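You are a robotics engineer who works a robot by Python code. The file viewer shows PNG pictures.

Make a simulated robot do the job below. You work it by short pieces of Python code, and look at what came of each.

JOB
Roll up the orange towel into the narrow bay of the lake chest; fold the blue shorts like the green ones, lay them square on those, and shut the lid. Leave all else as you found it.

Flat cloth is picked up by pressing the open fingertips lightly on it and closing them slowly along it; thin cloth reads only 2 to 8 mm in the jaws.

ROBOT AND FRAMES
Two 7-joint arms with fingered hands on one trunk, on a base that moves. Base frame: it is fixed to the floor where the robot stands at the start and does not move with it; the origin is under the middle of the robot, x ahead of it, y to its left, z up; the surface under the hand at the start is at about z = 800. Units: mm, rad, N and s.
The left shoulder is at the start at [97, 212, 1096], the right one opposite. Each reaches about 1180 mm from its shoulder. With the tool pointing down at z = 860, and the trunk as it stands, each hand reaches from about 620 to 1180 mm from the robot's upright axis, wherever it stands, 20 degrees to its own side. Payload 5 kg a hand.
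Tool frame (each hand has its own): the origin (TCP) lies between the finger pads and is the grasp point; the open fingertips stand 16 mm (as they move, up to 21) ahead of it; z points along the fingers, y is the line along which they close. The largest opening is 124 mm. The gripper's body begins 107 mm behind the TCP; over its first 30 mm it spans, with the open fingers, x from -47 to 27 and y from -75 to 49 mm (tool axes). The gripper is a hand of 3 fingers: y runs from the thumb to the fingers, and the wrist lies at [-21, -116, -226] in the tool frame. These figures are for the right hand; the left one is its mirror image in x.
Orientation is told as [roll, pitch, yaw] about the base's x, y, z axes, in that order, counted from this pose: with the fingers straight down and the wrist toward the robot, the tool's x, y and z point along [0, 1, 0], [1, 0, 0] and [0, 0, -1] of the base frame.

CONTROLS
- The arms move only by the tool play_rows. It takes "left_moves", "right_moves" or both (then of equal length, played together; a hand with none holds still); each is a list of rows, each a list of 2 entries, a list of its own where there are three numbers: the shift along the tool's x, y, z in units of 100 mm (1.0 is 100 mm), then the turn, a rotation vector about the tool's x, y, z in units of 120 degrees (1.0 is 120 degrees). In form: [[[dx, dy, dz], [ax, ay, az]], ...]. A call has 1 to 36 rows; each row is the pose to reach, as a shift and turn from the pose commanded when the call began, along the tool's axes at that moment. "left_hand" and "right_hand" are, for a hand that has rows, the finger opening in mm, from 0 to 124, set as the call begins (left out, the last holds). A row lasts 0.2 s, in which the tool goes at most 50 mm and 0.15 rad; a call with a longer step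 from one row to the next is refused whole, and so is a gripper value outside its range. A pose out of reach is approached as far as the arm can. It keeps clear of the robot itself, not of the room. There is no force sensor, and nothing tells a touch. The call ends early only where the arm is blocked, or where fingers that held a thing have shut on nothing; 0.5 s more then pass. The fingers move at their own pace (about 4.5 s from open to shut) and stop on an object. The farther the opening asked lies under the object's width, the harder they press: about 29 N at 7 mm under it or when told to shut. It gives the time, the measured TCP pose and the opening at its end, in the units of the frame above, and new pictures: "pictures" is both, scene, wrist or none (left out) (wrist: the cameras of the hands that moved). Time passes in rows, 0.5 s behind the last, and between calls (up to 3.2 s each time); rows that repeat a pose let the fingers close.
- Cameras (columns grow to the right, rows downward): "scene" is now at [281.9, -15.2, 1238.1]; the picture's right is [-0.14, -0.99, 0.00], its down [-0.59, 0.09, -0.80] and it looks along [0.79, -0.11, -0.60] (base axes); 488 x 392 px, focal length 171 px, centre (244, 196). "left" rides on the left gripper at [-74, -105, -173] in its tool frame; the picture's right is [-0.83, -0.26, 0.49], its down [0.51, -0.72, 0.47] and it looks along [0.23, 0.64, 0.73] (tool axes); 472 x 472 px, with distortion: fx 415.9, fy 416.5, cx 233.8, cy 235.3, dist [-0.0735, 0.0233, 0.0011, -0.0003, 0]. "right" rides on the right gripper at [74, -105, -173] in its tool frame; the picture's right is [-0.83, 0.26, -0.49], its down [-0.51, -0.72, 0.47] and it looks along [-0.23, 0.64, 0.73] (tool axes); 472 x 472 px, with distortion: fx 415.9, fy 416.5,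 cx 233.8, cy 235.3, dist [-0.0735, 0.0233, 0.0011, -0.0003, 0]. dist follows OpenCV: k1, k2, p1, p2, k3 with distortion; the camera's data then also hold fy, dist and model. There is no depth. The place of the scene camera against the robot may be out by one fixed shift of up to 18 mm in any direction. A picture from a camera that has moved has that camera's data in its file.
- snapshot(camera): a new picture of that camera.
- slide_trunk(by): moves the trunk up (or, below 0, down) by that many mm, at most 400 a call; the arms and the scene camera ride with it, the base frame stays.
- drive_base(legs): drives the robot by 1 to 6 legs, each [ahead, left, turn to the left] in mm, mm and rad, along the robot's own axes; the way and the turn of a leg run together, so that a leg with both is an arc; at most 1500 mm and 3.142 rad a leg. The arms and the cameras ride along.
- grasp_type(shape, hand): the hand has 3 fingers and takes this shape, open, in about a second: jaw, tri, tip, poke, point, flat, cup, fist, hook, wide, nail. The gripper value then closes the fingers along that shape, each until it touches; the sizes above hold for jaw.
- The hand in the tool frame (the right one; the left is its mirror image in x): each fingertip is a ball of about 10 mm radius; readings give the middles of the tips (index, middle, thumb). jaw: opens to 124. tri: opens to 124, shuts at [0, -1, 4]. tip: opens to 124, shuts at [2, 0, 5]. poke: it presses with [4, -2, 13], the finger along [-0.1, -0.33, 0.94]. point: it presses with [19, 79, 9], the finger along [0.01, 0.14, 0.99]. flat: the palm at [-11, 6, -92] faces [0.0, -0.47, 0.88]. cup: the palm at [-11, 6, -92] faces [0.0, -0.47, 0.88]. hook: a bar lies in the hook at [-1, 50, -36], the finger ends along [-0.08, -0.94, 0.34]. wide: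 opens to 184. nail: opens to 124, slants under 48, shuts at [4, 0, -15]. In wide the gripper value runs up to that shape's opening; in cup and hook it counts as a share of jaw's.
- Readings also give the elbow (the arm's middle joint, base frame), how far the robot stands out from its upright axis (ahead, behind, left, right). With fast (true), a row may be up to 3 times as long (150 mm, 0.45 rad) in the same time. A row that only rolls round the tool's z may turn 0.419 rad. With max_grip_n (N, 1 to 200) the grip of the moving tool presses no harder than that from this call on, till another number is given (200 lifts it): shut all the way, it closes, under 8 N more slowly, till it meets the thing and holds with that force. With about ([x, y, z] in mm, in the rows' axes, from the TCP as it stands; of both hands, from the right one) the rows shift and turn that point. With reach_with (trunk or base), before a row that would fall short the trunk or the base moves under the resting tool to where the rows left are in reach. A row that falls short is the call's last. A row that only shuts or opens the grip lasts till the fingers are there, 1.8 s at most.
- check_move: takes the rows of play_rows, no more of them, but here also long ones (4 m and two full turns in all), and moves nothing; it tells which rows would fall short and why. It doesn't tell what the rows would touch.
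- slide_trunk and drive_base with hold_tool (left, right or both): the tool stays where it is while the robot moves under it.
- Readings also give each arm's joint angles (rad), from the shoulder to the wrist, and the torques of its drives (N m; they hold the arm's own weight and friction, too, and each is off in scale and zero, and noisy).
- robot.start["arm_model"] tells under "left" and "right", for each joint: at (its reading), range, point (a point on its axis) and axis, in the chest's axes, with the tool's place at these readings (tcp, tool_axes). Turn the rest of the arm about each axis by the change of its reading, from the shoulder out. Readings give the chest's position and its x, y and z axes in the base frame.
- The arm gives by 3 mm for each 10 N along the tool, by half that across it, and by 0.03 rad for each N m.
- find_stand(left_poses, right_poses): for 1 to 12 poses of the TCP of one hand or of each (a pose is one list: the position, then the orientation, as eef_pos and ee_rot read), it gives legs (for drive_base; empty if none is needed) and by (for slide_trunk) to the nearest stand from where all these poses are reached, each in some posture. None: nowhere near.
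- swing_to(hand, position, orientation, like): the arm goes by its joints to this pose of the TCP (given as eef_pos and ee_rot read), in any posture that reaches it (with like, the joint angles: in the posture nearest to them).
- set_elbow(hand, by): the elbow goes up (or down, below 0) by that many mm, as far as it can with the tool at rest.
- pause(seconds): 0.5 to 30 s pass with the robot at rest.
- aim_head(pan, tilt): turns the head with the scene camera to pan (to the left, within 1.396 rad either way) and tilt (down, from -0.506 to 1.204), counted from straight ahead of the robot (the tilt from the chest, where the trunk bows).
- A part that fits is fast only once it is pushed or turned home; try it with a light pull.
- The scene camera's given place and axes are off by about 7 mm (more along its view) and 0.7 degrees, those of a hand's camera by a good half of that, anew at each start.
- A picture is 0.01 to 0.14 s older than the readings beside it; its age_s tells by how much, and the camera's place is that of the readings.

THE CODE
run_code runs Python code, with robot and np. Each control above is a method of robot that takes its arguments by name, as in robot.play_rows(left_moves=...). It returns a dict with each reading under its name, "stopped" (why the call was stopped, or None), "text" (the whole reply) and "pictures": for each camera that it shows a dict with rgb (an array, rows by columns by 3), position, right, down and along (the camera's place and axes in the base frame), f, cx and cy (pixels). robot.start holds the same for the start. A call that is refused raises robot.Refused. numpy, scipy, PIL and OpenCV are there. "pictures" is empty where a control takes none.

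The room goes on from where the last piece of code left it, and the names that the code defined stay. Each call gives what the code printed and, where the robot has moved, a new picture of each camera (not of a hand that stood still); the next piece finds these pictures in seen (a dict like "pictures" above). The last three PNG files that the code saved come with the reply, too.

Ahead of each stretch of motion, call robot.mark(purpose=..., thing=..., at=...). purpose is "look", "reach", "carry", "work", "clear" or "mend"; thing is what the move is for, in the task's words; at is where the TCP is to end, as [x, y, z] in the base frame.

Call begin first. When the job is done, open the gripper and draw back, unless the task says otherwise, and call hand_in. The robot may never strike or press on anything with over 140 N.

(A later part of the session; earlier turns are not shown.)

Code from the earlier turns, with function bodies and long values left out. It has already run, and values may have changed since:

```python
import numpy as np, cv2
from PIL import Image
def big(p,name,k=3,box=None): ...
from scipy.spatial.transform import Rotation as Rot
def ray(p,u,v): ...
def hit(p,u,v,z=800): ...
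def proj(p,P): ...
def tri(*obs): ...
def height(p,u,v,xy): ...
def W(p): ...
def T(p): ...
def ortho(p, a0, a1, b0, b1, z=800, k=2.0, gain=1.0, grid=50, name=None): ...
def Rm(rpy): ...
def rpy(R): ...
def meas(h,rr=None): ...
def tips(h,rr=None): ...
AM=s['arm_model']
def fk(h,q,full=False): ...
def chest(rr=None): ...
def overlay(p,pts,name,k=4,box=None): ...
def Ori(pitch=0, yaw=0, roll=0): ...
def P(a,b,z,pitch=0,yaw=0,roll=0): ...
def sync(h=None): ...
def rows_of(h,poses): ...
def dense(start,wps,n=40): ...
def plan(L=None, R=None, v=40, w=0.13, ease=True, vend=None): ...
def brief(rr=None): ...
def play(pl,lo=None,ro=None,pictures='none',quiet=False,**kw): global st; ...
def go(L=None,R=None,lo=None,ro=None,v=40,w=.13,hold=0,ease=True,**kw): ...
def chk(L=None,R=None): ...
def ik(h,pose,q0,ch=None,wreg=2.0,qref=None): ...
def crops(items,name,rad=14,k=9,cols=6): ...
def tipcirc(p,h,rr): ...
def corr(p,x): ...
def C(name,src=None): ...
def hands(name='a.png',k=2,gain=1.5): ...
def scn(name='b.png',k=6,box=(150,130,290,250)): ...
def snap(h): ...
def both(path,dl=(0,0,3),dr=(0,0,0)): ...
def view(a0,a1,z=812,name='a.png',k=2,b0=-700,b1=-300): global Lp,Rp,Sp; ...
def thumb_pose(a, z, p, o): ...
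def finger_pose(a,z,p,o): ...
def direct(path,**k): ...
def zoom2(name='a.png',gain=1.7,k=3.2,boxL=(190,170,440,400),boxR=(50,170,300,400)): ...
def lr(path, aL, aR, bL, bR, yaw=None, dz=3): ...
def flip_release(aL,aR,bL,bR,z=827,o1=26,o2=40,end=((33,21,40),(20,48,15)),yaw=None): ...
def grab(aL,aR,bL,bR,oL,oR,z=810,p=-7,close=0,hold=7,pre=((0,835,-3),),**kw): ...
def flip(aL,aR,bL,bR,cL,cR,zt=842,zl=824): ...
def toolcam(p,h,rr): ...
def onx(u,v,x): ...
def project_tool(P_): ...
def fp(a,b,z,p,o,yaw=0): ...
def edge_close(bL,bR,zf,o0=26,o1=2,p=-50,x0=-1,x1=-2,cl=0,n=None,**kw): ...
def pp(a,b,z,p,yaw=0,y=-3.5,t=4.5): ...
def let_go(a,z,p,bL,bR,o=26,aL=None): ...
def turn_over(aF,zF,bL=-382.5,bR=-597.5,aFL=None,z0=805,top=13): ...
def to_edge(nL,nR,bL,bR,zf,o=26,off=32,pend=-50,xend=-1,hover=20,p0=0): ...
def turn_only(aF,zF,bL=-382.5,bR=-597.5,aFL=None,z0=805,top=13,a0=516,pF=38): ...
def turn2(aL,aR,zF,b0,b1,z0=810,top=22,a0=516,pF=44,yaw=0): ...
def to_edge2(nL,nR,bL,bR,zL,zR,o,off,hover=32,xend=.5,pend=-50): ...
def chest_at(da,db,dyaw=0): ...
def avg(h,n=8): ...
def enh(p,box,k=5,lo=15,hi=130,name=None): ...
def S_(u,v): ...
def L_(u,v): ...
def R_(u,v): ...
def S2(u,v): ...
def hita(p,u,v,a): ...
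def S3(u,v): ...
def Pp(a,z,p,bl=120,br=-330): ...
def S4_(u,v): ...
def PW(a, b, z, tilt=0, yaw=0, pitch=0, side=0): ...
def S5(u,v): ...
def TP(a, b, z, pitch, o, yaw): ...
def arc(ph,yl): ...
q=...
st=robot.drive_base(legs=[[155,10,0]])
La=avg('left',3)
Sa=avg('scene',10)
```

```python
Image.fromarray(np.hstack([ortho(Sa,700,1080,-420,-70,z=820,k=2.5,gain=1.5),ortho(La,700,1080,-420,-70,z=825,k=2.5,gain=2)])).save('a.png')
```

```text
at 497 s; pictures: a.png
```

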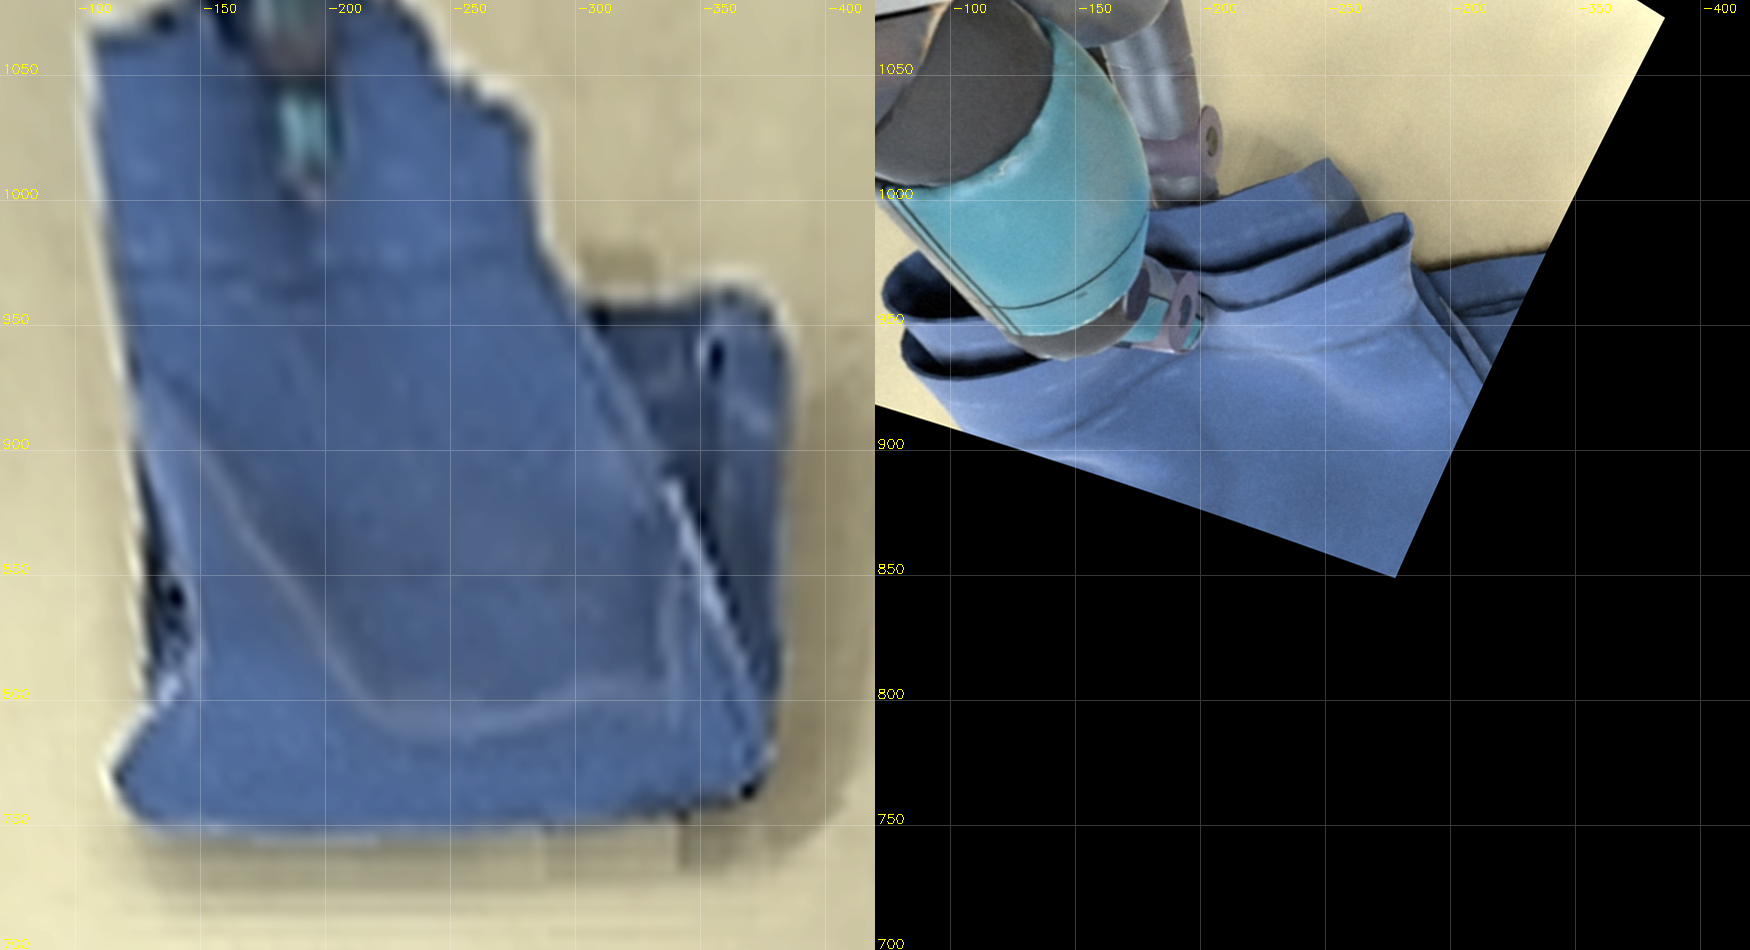

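```python
go(L=[P(992,-202,838,38,4.5)],v=9,quiet=True)
robot.mark(purpose='clear',thing='blue shorts (waistband)',at=W([1040,-200,880]).tolist())
go(L=[P(996,-202,840,33,4.5)],lo=28,w=.03,hold=3,quiet=True)
go(L=[TP(990,-202,842,20,28,4.5),TP(1012,-200,830,8,28,4.5),TP(1032,-198,828,3,28,4.5),TP(1036,-198,870,0,28,4.5)],v=[10,10,10,18],w=.09)
La=avg('left',3); Sa=avg('scene',10)
Image.fromarray(np.hstack([enh(La,(0,0,472,472),2,5,140),ortho(Sa,700,1080,-420,-70,z=820,k=944/380+.001,gain=1.5)[:944]])).save('a.png')
```

```text
t 502.7 stopped None
left [1060.8 -195.4  873.4] rpy [0.  0.  4.6] err [ 0.2  0.6 -0.1] open 27.8 q [1.707, 0.442, -1.436, 1.101, 0.846, -1.011, 0.892] tq [50.64, -1.47, 16.38, 2.84] elb [ 572.   52. 1153.] tips [[-7.8, 24.3, 5.6], [15.0, 23.8, 4.7], [-0.3, -24.8, 4.0]]
right [ 686.9 -721.5 1029.8] rpy [ 0.2  0.  -0.3] err [ 0.5 -0.1 -0.5] open 28.9 q [0.675, 1.178, -0.098, 2.244, 0.958, -1.435, 0.675] tq [21.84, 27.97, 16.23, 2.04] elb [ 235. -990. 1103.] tips [[9.2, 24.3, 5.2], [-15.5, 24.5, 4.7], [0.0, -25.0, 3.9]]
at 503 s; pictures: scene, left, a.png
```

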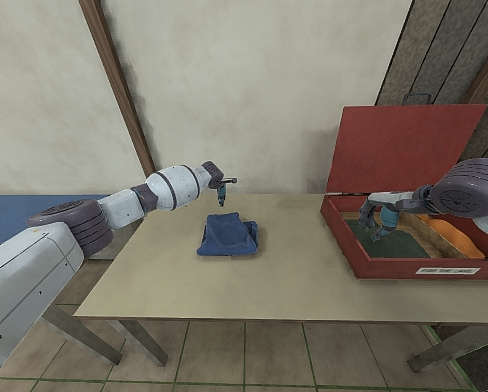

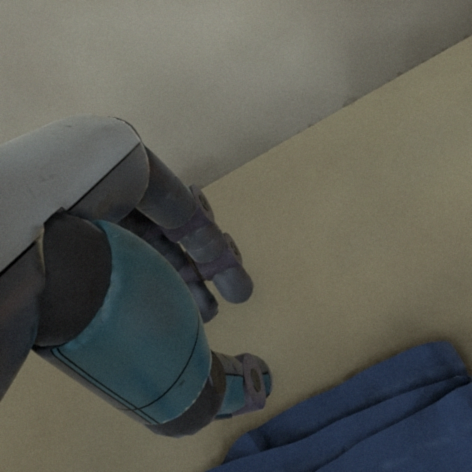

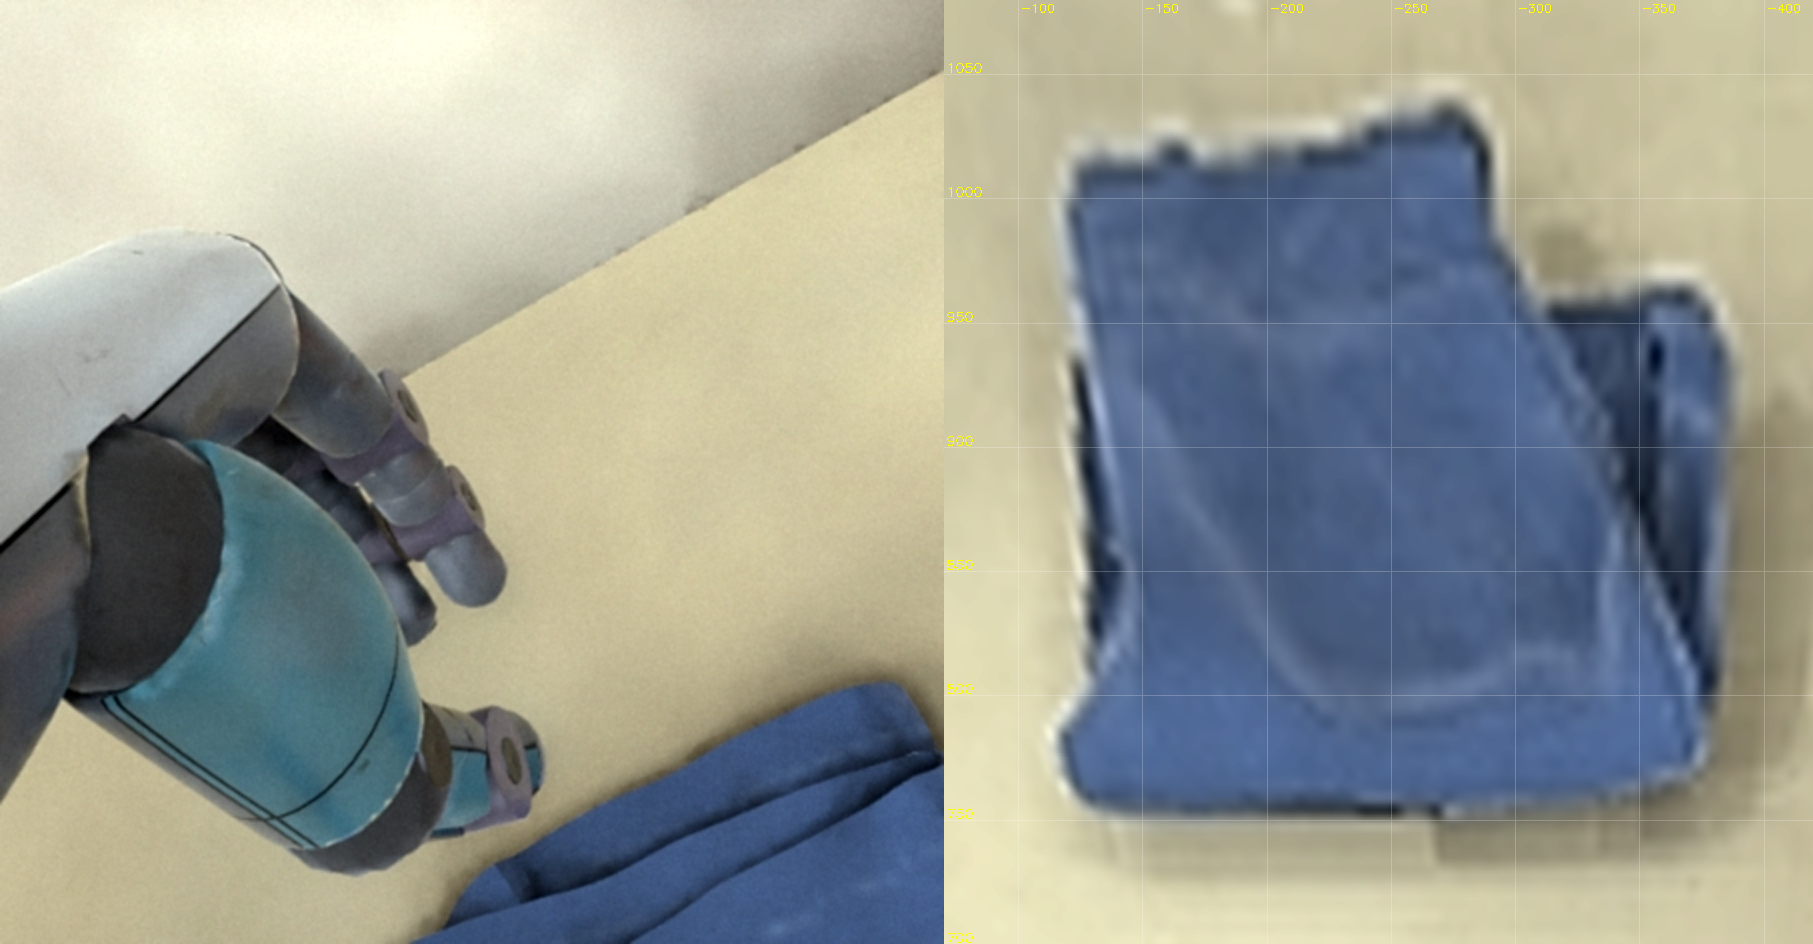

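```python
brief()
```

```text
t 502.7 stopped None
left [1060.8 -195.4  873.4] rpy [0.  0.  4.6] err [ 0.2  0.6 -0.1] open 27.8 q [1.707, 0.442, -1.436, 1.101, 0.846, -1.011, 0.892] tq [50.64, -1.47, 16.38, 2.84] elb [ 572.   52. 1153.] tips [[-7.8, 24.3, 5.6], [15.0, 23.8, 4.7], [-0.3, -24.8, 4.0]]
right [ 686.9 -721.5 1029.8] rpy [ 0.2  0.  -0.3] err [ 0.5 -0.1 -0.5] open 28.9 q [0.675, 1.178, -0.098, 2.244, 0.958, -1.435, 0.675] tq [21.84, 27.97, 16.23, 2.04] elb [ 235. -990. 1103.] tips [[9.2, 24.3, 5.2], [-15.5, 24.5, 4.7], [0.0, -25.0, 3.9]]
at 503 s; pictures: none, as the robot has not moved
```

```python
ps=avg('scene',8)
big(ps,'s.png',k=3)
ortho(ps,520,1150,-500,0,z=820,k=2.2,gain=1.3,name='o.png')
hands('h.png',k=2,gain=1.3)
print(st['robot x, y, heading'], T(np.array(ps['position'])))
```

```text
[39.6, -350.3, -0.11] [ 299.93 -336.2  1425.4 ]
at 503 s; pictures: s.png, o.png, h.png
```

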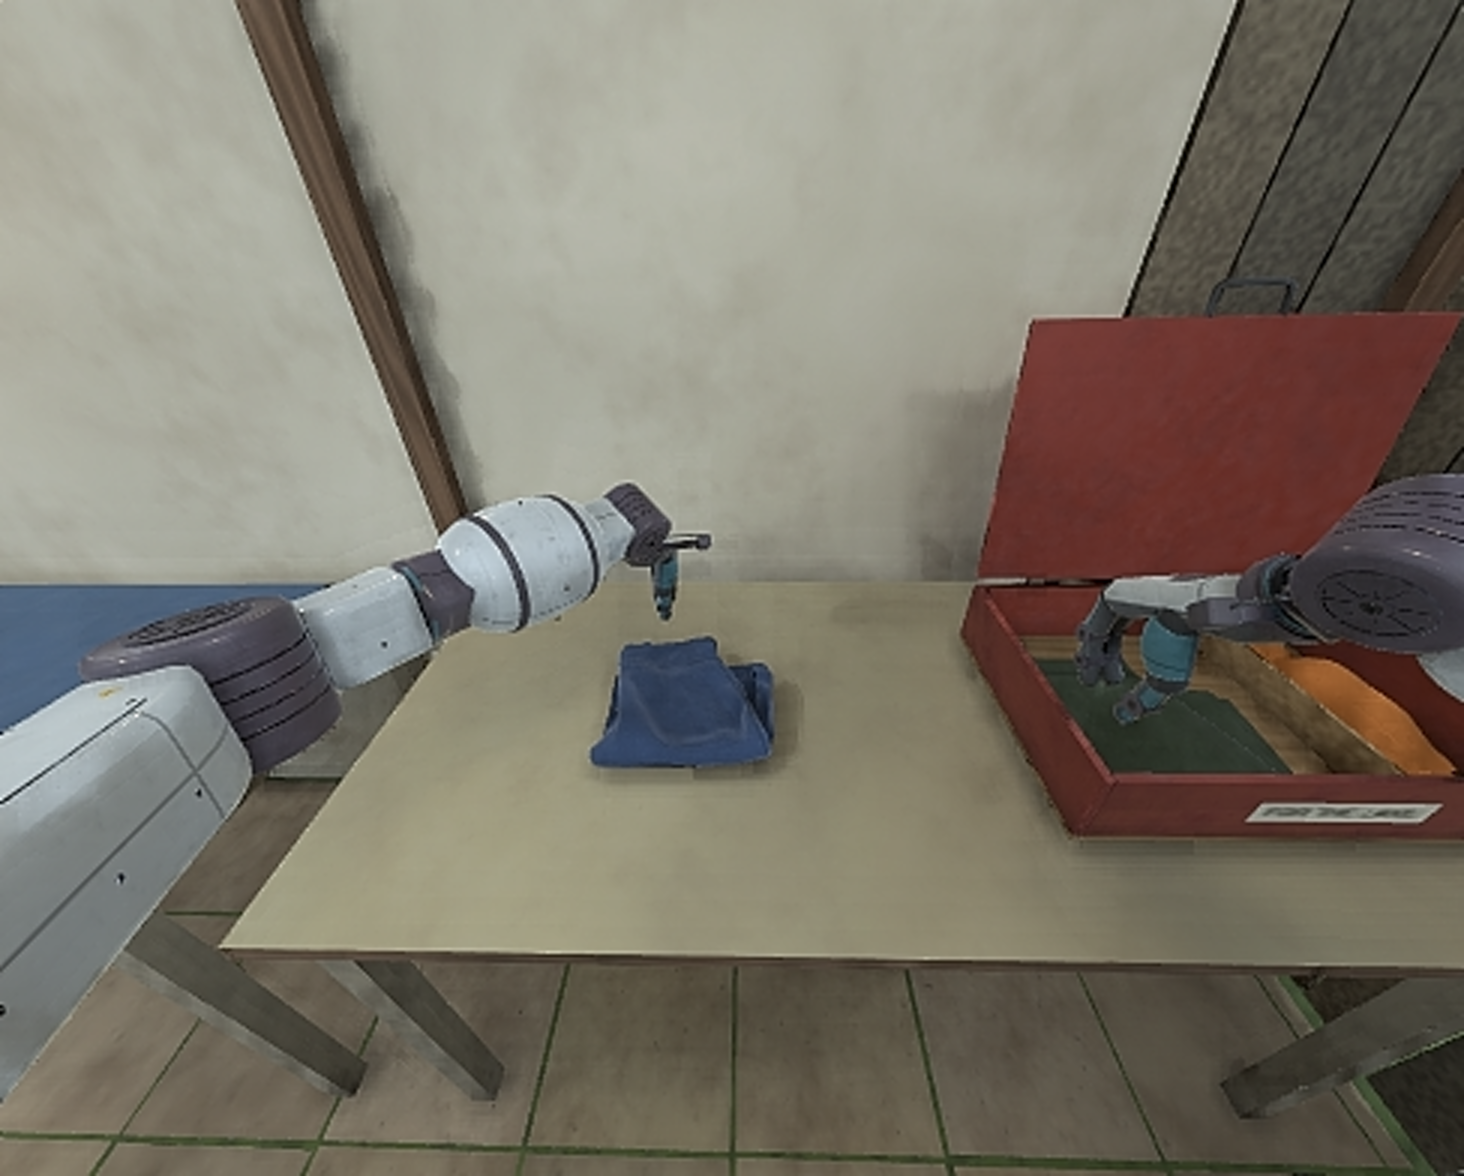

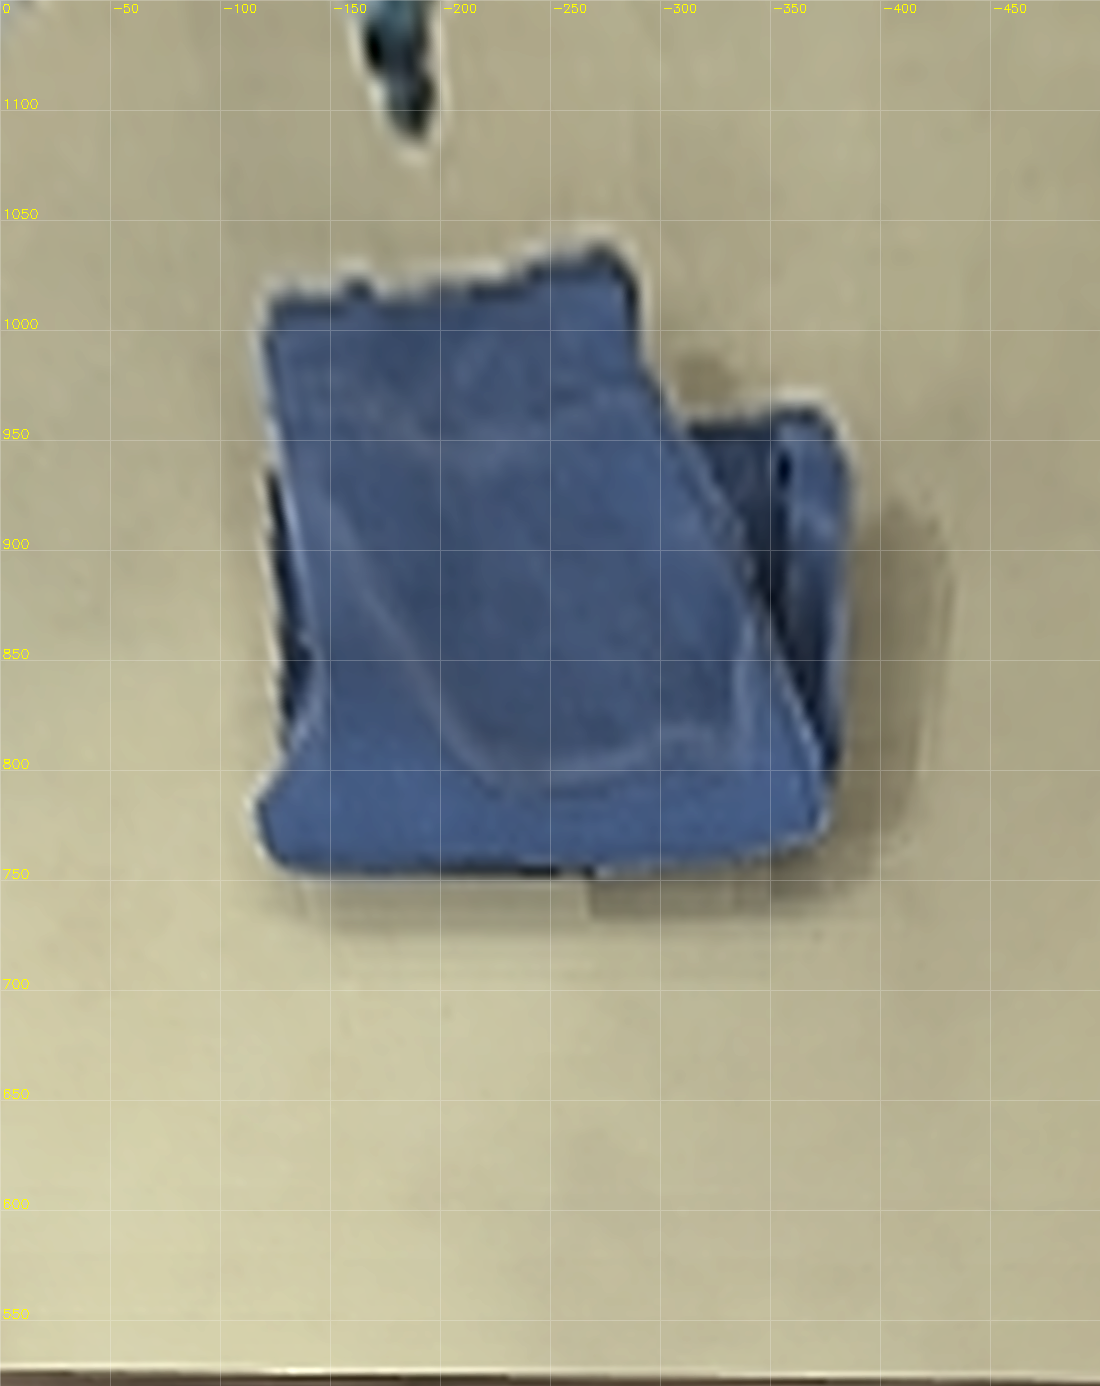

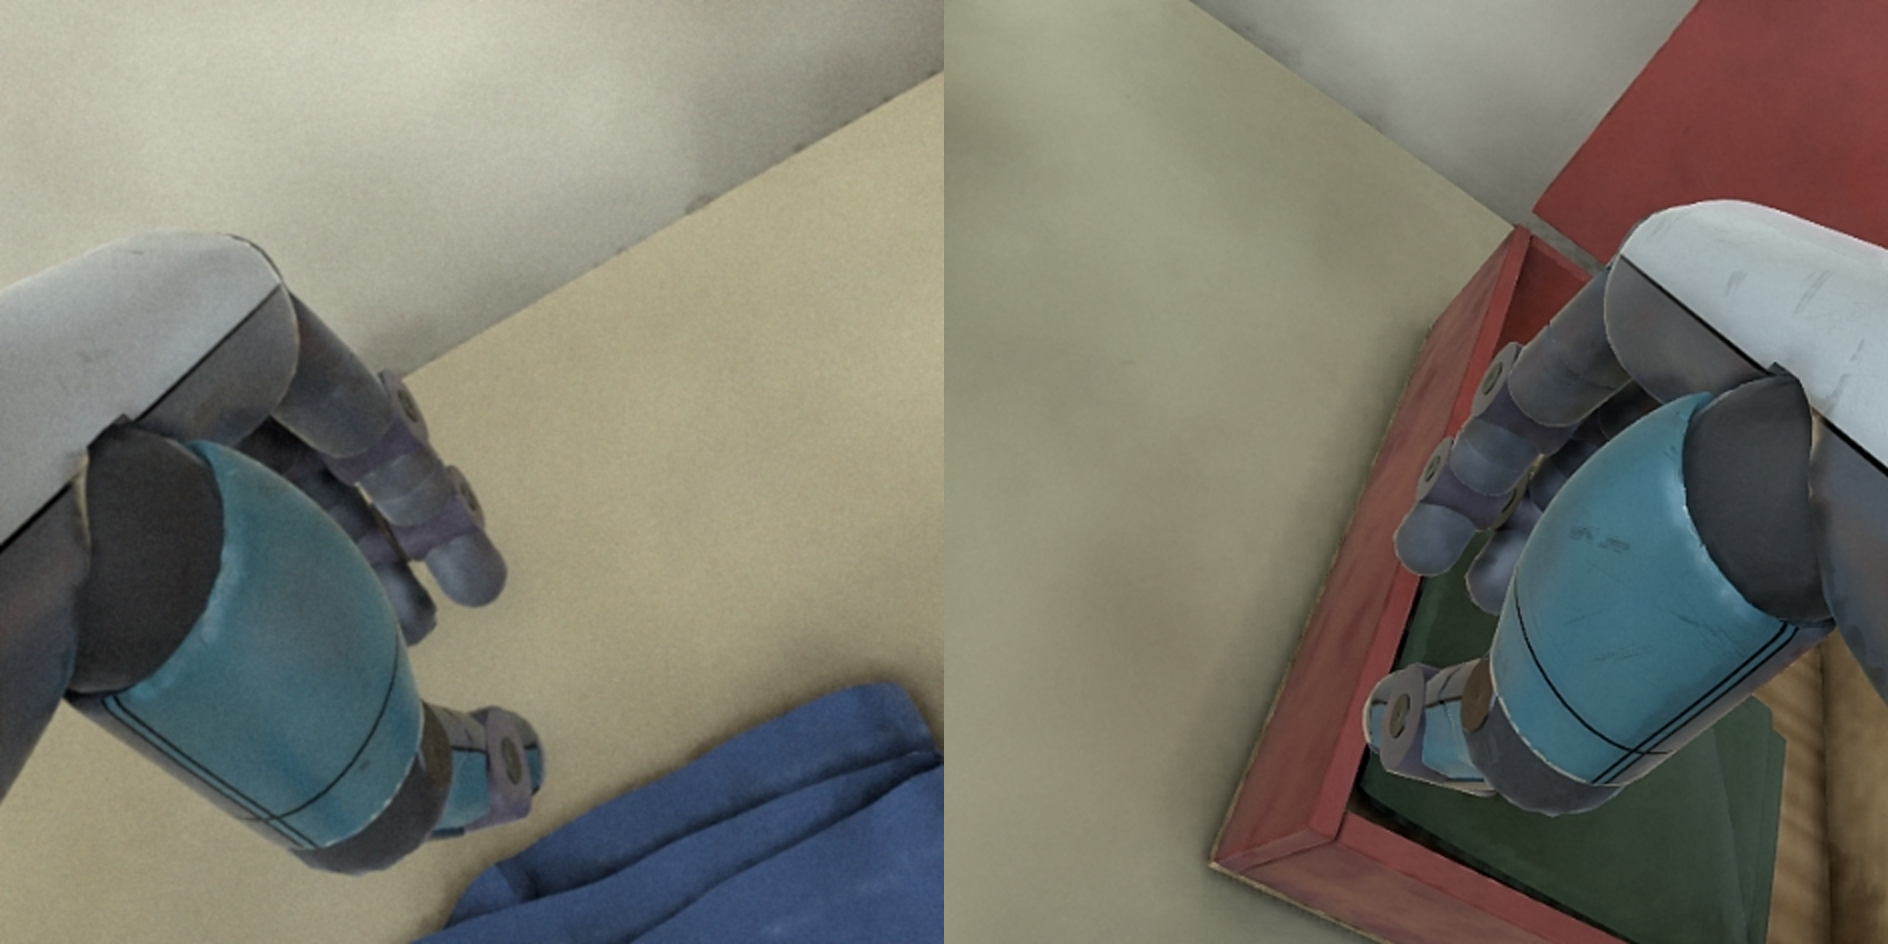

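```python
def OL(pitch,lean,yaw=0):
    # lean>0: wrist leans to the robot's left (about the closing line)
    return Ori(pitch,yaw,0)@Rot.from_euler('y',-lean,degrees=True).as_matrix()
def PL(a,b,z,pitch,lean,yaw=0): return (W([a,b,z]),OL(pitch,lean,yaw))
def FL(a,b,z,pitch,o,lean,yaw=0):
    R=OL(pitch,lean,yaw); return (W([a,b,z])-R@np.array([0,o/2+10,4.7]),R)
def TL(a,b,z,pitch,o,lean,yaw=0):
    R=OL(pitch,lean,yaw); return (W([a,b,z])-R@np.array([0,-(o/2+10.7),3.5]),R)
for ln in (10,-10):
    p,R=PL(800,0,800,-5,ln); print(ln,T(p+R@np.array([0,0,-200])))
print(np.round(AM['right']['range'],2))
print(T(np.array(list(st['robot x, y, heading'][:2])+[0])))
da,db=157,-95
def sh(x): return (x[0]+W([da,db,0]),x[1])
Ls=[FL(818,-160,880,-5,80,10),FL(818,-160,820,-5,80,10),FL(540,-160,820,-5,80,10),TL(503,-160,760,-57,80,10),TL(509,-160,800,-52,0,10),PL(640,-160,1000,-30,10),PL(740,-160,1200,-15,10)]
Rs=[FL(828,-338,880,-5,80,-10),FL(828,-338,818,-5,80,-10),FL(540,-338,818,-5,80,-10),TL(503,-338,760,-57,80,-10),TL(509,-338,800,-52,0,-10),PL(640,-338,1000,-30,-10),PL(740,-338,1200,-15,-10)]
chk([sh(x) for x in Ls],[sh(x) for x in Rs])
ch=chest_at(-157,95)
for h,S,q0 in (('left',Ls,st['left_joints'] if 'left_joints' in st else None),('right',Rs,None)):
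    pass
print([k for k in st.keys()])
```

```text
10 [782.83  34.73 996.21]
-10 [782.83 -34.73 996.21]
[[-1.15  2.97]
 [-0.4   2.57]
 [-2.57  2.57]
 [ 0.03  2.51]
 [-2.86  2.86]
 [-2.01  2.01]
 [-3.    3.  ]]
[  82.28 -342.79    0.  ]
every row is in reach
left fingertips at the last pose, as now bent (base frame): [[882.0, -375.0, 1202.0], [886.0, -353.0, 1198.0], [836.0, -361.0, 1189.0]]
right fingertips at the last pose, as now bent (base frame): [[863.0, -533.0, 1202.0], [861.0, -558.0, 1198.0], [815.0, -536.0, 1188.0]]
['stopped', 'text', 'clock', 'left_eef_pos', 'left_ee_rot', 'left_opening', 'left_shape', 'left_fingertips', 'left_joint angles', 'left_joint torques', 'left_elbow', 'right_eef_pos', 'right_ee_rot', 'right_opening', 'right_shape', 'right_fingertips', 'right_joint angles', 'right_joint torques', 'right_elbow', "left joints allow a turn about the tool's z of", 'trunk travel left (down, up)', 'robot x, y, heading', 'stands out', 'chest position', 'chest axes', 'head pan, tilt', 'pictures']
at 503 s; pictures: scene
```

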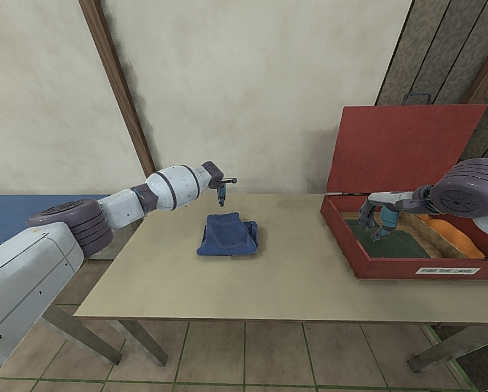

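```python
robot.mark(purpose='reach',thing='blue shorts',at=list(FL(818,-160,820,-5,80,10)[0]))
st=robot.drive_base(legs=[[-156,97,0]]); sync(); print(st['stopped'],T(np.array(list(st['robot x, y, heading'][:2])+[0])),st['robot x, y, heading'][2]); brief()
go(L=[FL(880,-135,895,-3,80,6),FL(825,-160,885,-5,80,10)],R=[FL(720,-470,990,-5,80,-6),FL(828,-338,885,-5,80,-10)],lo=80,ro=80,v=45)
hands('h.png',k=2,gain=1.4)
ps=avg('scene',6); ortho(ps,520,1150,-500,0,z=820,k=2,gain=1.3,name='o.png')
```

```text
None [ -79.68 -245.53    0.  ] -0.112
t 504.8 stopped None
left [ 904.  -103.7  872.2] rpy [0.  0.1 4.5] err [0. 0. 0.] open 27.8 q [1.707, 0.44, -1.436, 1.1, 0.848, -1.009, 0.89] tq [50.9, 0.18, 16.41, 2.44] elb [ 415.  143. 1153.] tips [[-7.8, 24.3, 5.6], [15.0, 23.8, 4.7], [-0.3, -24.8, 4.0]]
right [ 529.9 -629.  1029.1] rpy [ 0.2  0.  -0.3] err [0. 0. 0.] open 28.9 q [0.675, 1.178, -0.098, 2.244, 0.956, -1.435, 0.675] tq [21.97, 27.46, 16.55, 2.28] elb [  78. -896. 1103.] tips [[9.2, 24.3, 5.2], [-15.5, 24.5, 4.7], [0.0, -25.0, 3.9]]
t 507.6 stopped None
left [ 773.9 -160.   885.7] rpy [-9.8 -5.1 -0.2] err [-0.9 -0.8  0.4] open 78.0 q [1.595, 0.66, -1.396, 1.634, 0.679, -0.998, 1.18] tq [43.01, 1.97, 19.27, 3.87] elb [ 353.  236. 1127.] tips [[-7.8, 48.9, 5.2], [15.6, 48.6, 4.0], [-0.1, -51.2, 4.0]]
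right [ 776.7 -338.7  886. ] rpy [10.  -5.   0.1] err [-1.1  0.2  0.7] open 79.9 q [1.114, 0.443, -0.637, 1.642, 0.443, -1.269, 0.705] tq [41.46, 5.51, 13.61, 10.69] elb [ 298. -639.  955.] tips [[9.0, 49.5, 5.0], [-15.7, 50.2, 5.4], [-0.5, -50.4, 4.1]]
at 508 s; pictures: scene, right, left, h.png, o.png
```

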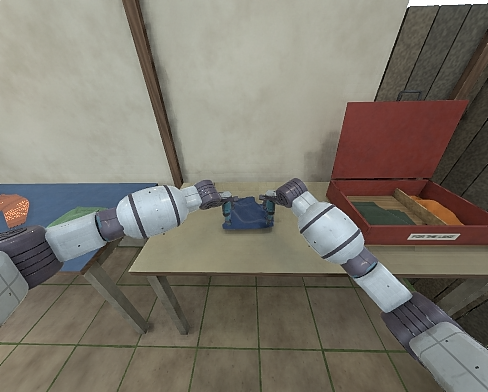

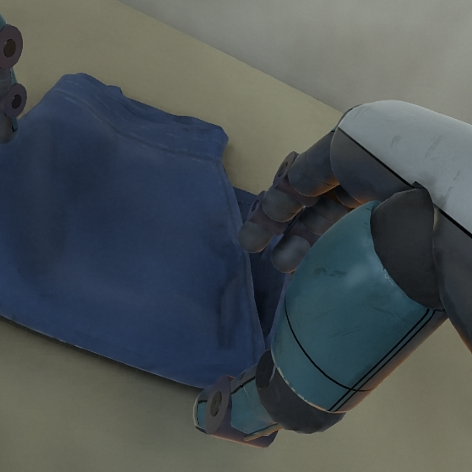

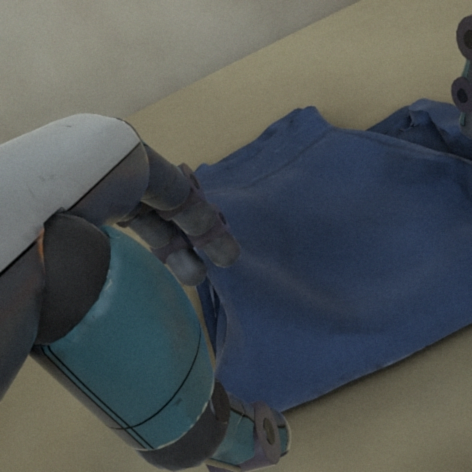

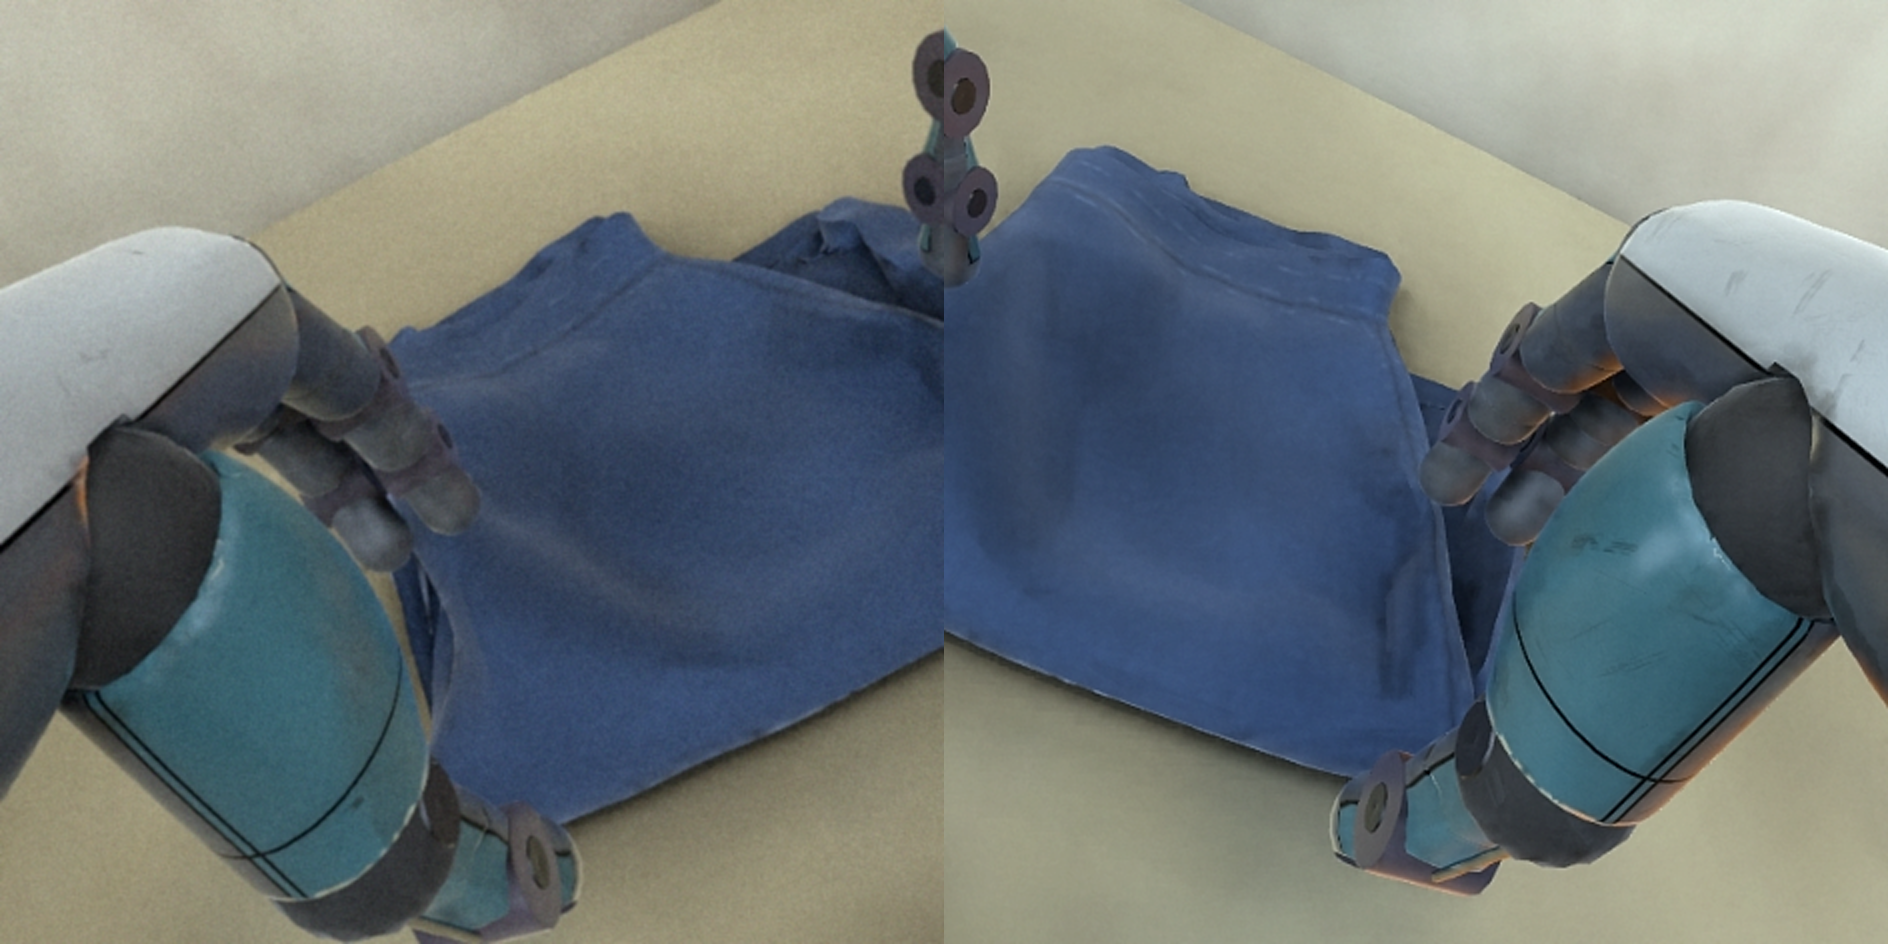

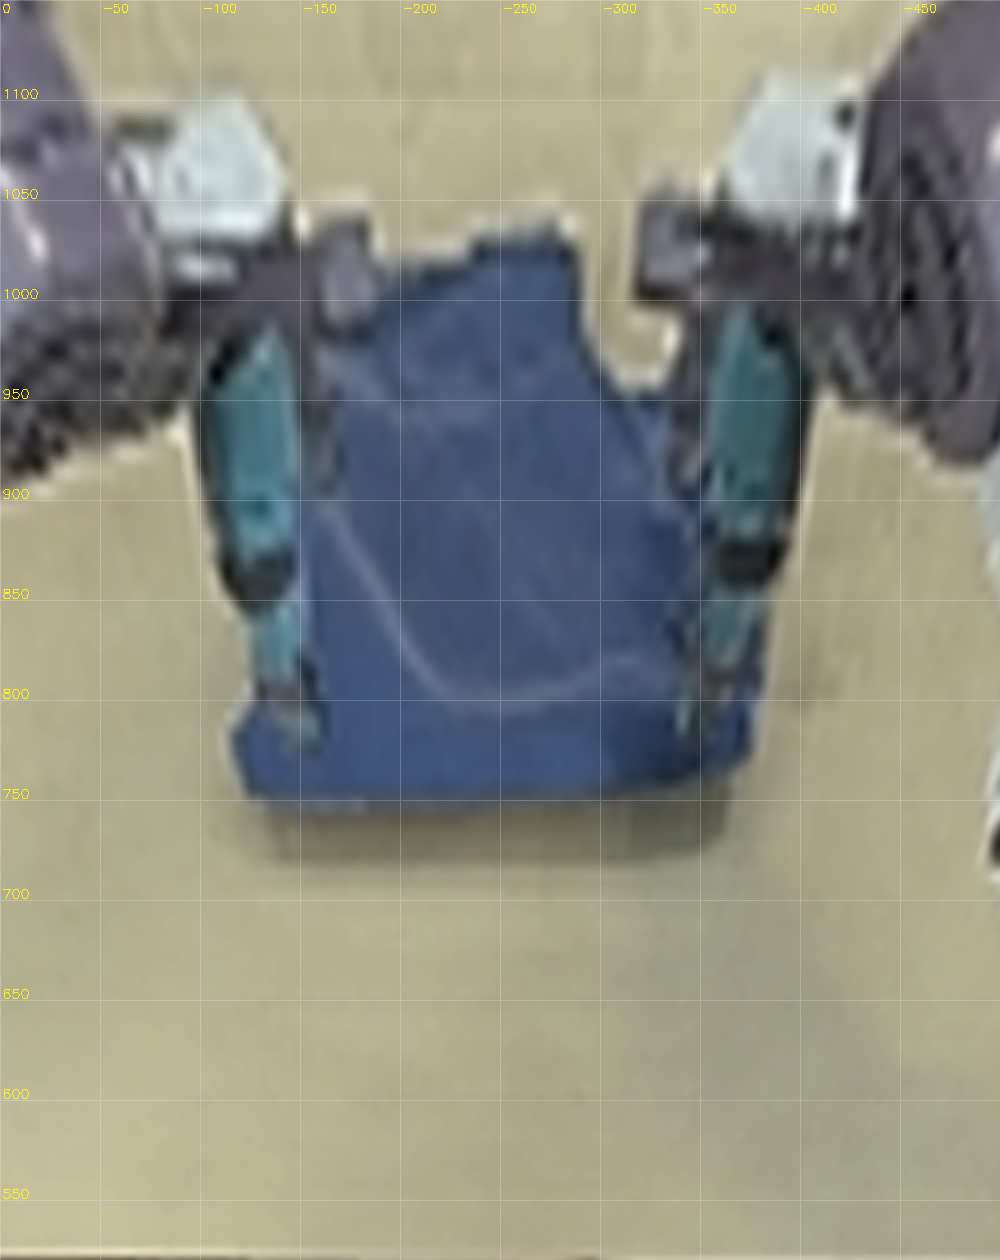

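```python
pl_=avg('left',8); pr_=avg('right',8)
enh(pl_,(150,80,472,440),k=3,lo=10,hi=120,name='l.png'); enh(pr_,(0,50,322,410),k=3,lo=10,hi=120,name='r.png')
o1=ortho(pl_,700,1060,-420,-80,z=825,k=2.6,gain=2.0,grid=50); o2=ortho(pr_,700,1060,-420,-80,z=825,k=2.6,gain=2.0,grid=50)
Image.fromarray(np.hstack([o1,o2])).save('o.png')
print(T(pl_['position']),T(pr_['position']))
```

```text
[ 655.41 -200.63 1059.71] [ 649.32 -297.47 1059.23]
at 508 s; pictures: l.png, r.png, o.png
```

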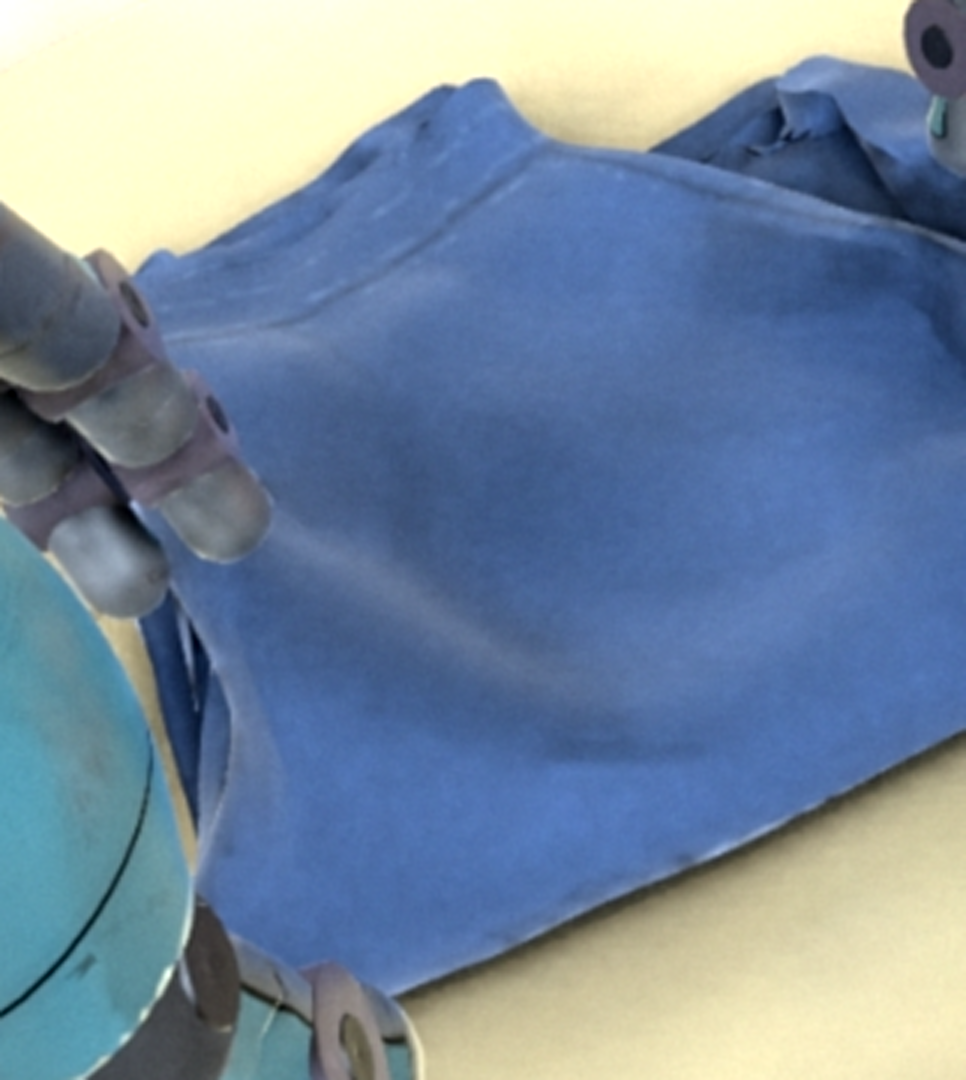

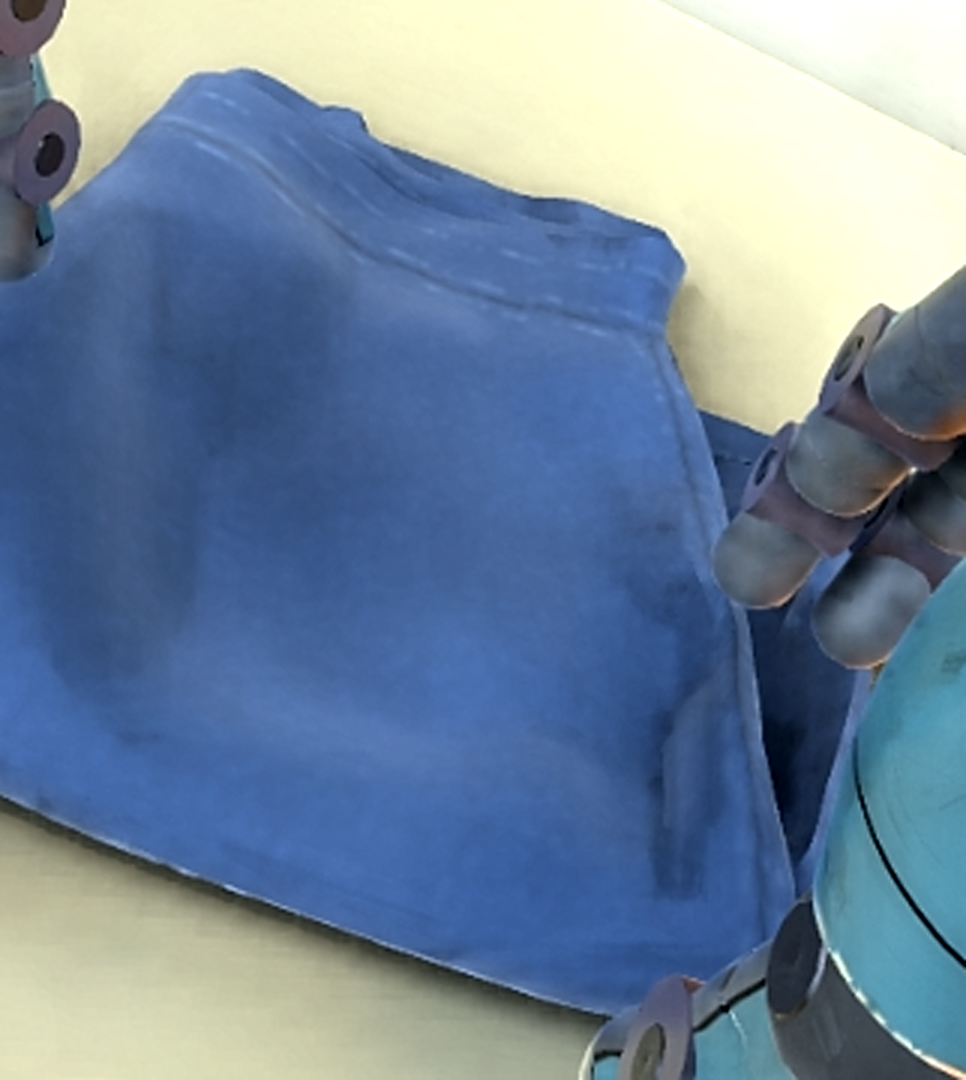

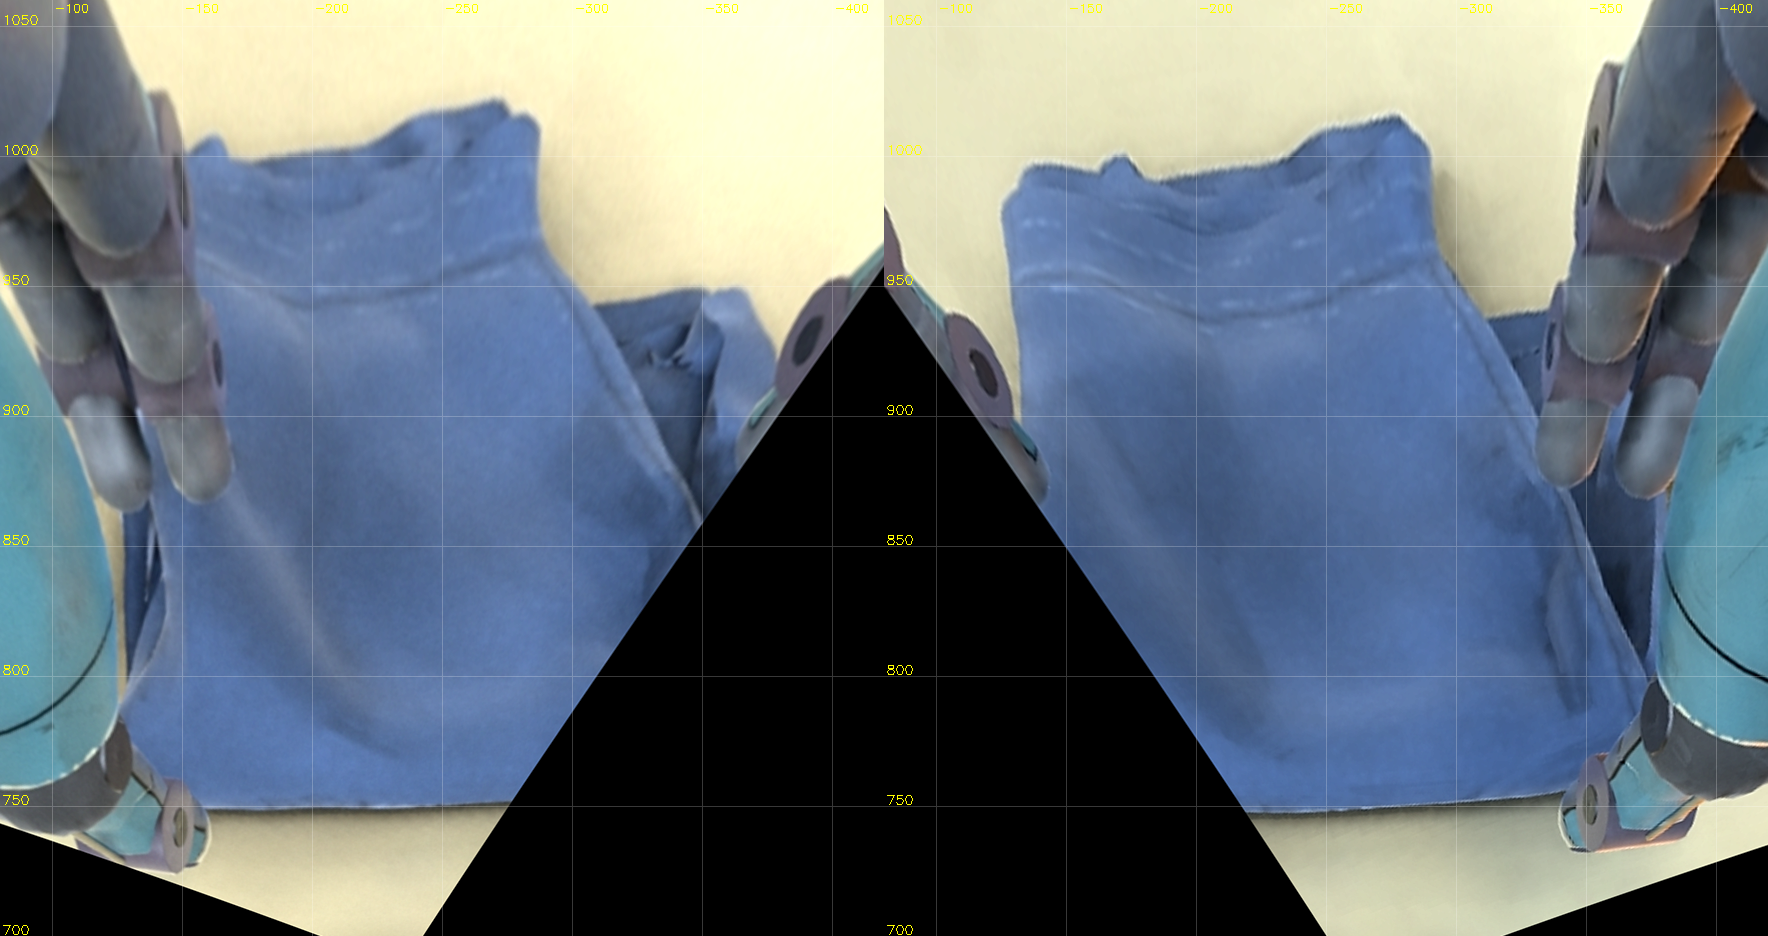

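```python
bL,bR=-167,-333
robot.mark(purpose='work',thing='blue shorts',at=list(FL(538,bL,820,-5,80,10)[0]))
go(L=[FL(816,bL,845,-5,80,10),FL(813,bL,821,-5,80,10)],R=[FL(821,bR,845,-5,80,-10),FL(819,bR,818.5,-5,80,-10)],v=[25,12])
print(T(tips('left')).round(1).tolist(),T(tips('right')).round(1).tolist())
hands('h.png',k=2,gain=1.6)
```

```text
t 509.8 stopped None
left [ 762.4 -166.   821.8] rpy [-9.8 -5.2 -0.2] err [-0.4  0.2  0.5] open 78.3 q [1.524, 0.642, -1.422, 1.606, 0.583, -0.942, 1.232] tq [39.7, 2.06, 18.12, 4.72] elb [ 345.  229. 1096.] tips [[-8.5, 49.9, 4.9], [15.1, 49.7, 5.0], [-0.1, -51.2, 4.0]]
right [ 767.7 -333.3  820. ] rpy [ 9.9 -5.2  0.1] err [-1.1  0.5  1.2] open 81.0 q [1.042, 0.433, -0.654, 1.607, 0.386, -1.171, 0.714] tq [38.44, 5.63, 11.74, 9.92] elb [ 274. -634.  929.] tips [[9.0, 49.5, 5.0], [-15.5, 50.3, 4.6], [-0.5, -50.4, 4.1]]
[[682.2, -240.9, 716.3], [878.2, -282.4, 913.6], [686.0, -252.7, 813.2]] [[671.2, -363.5, 714.6], [858.4, -493.9, 912.0], [671.6, -418.7, 811.3]]
at 510 s; pictures: scene, right, left, h.png
```

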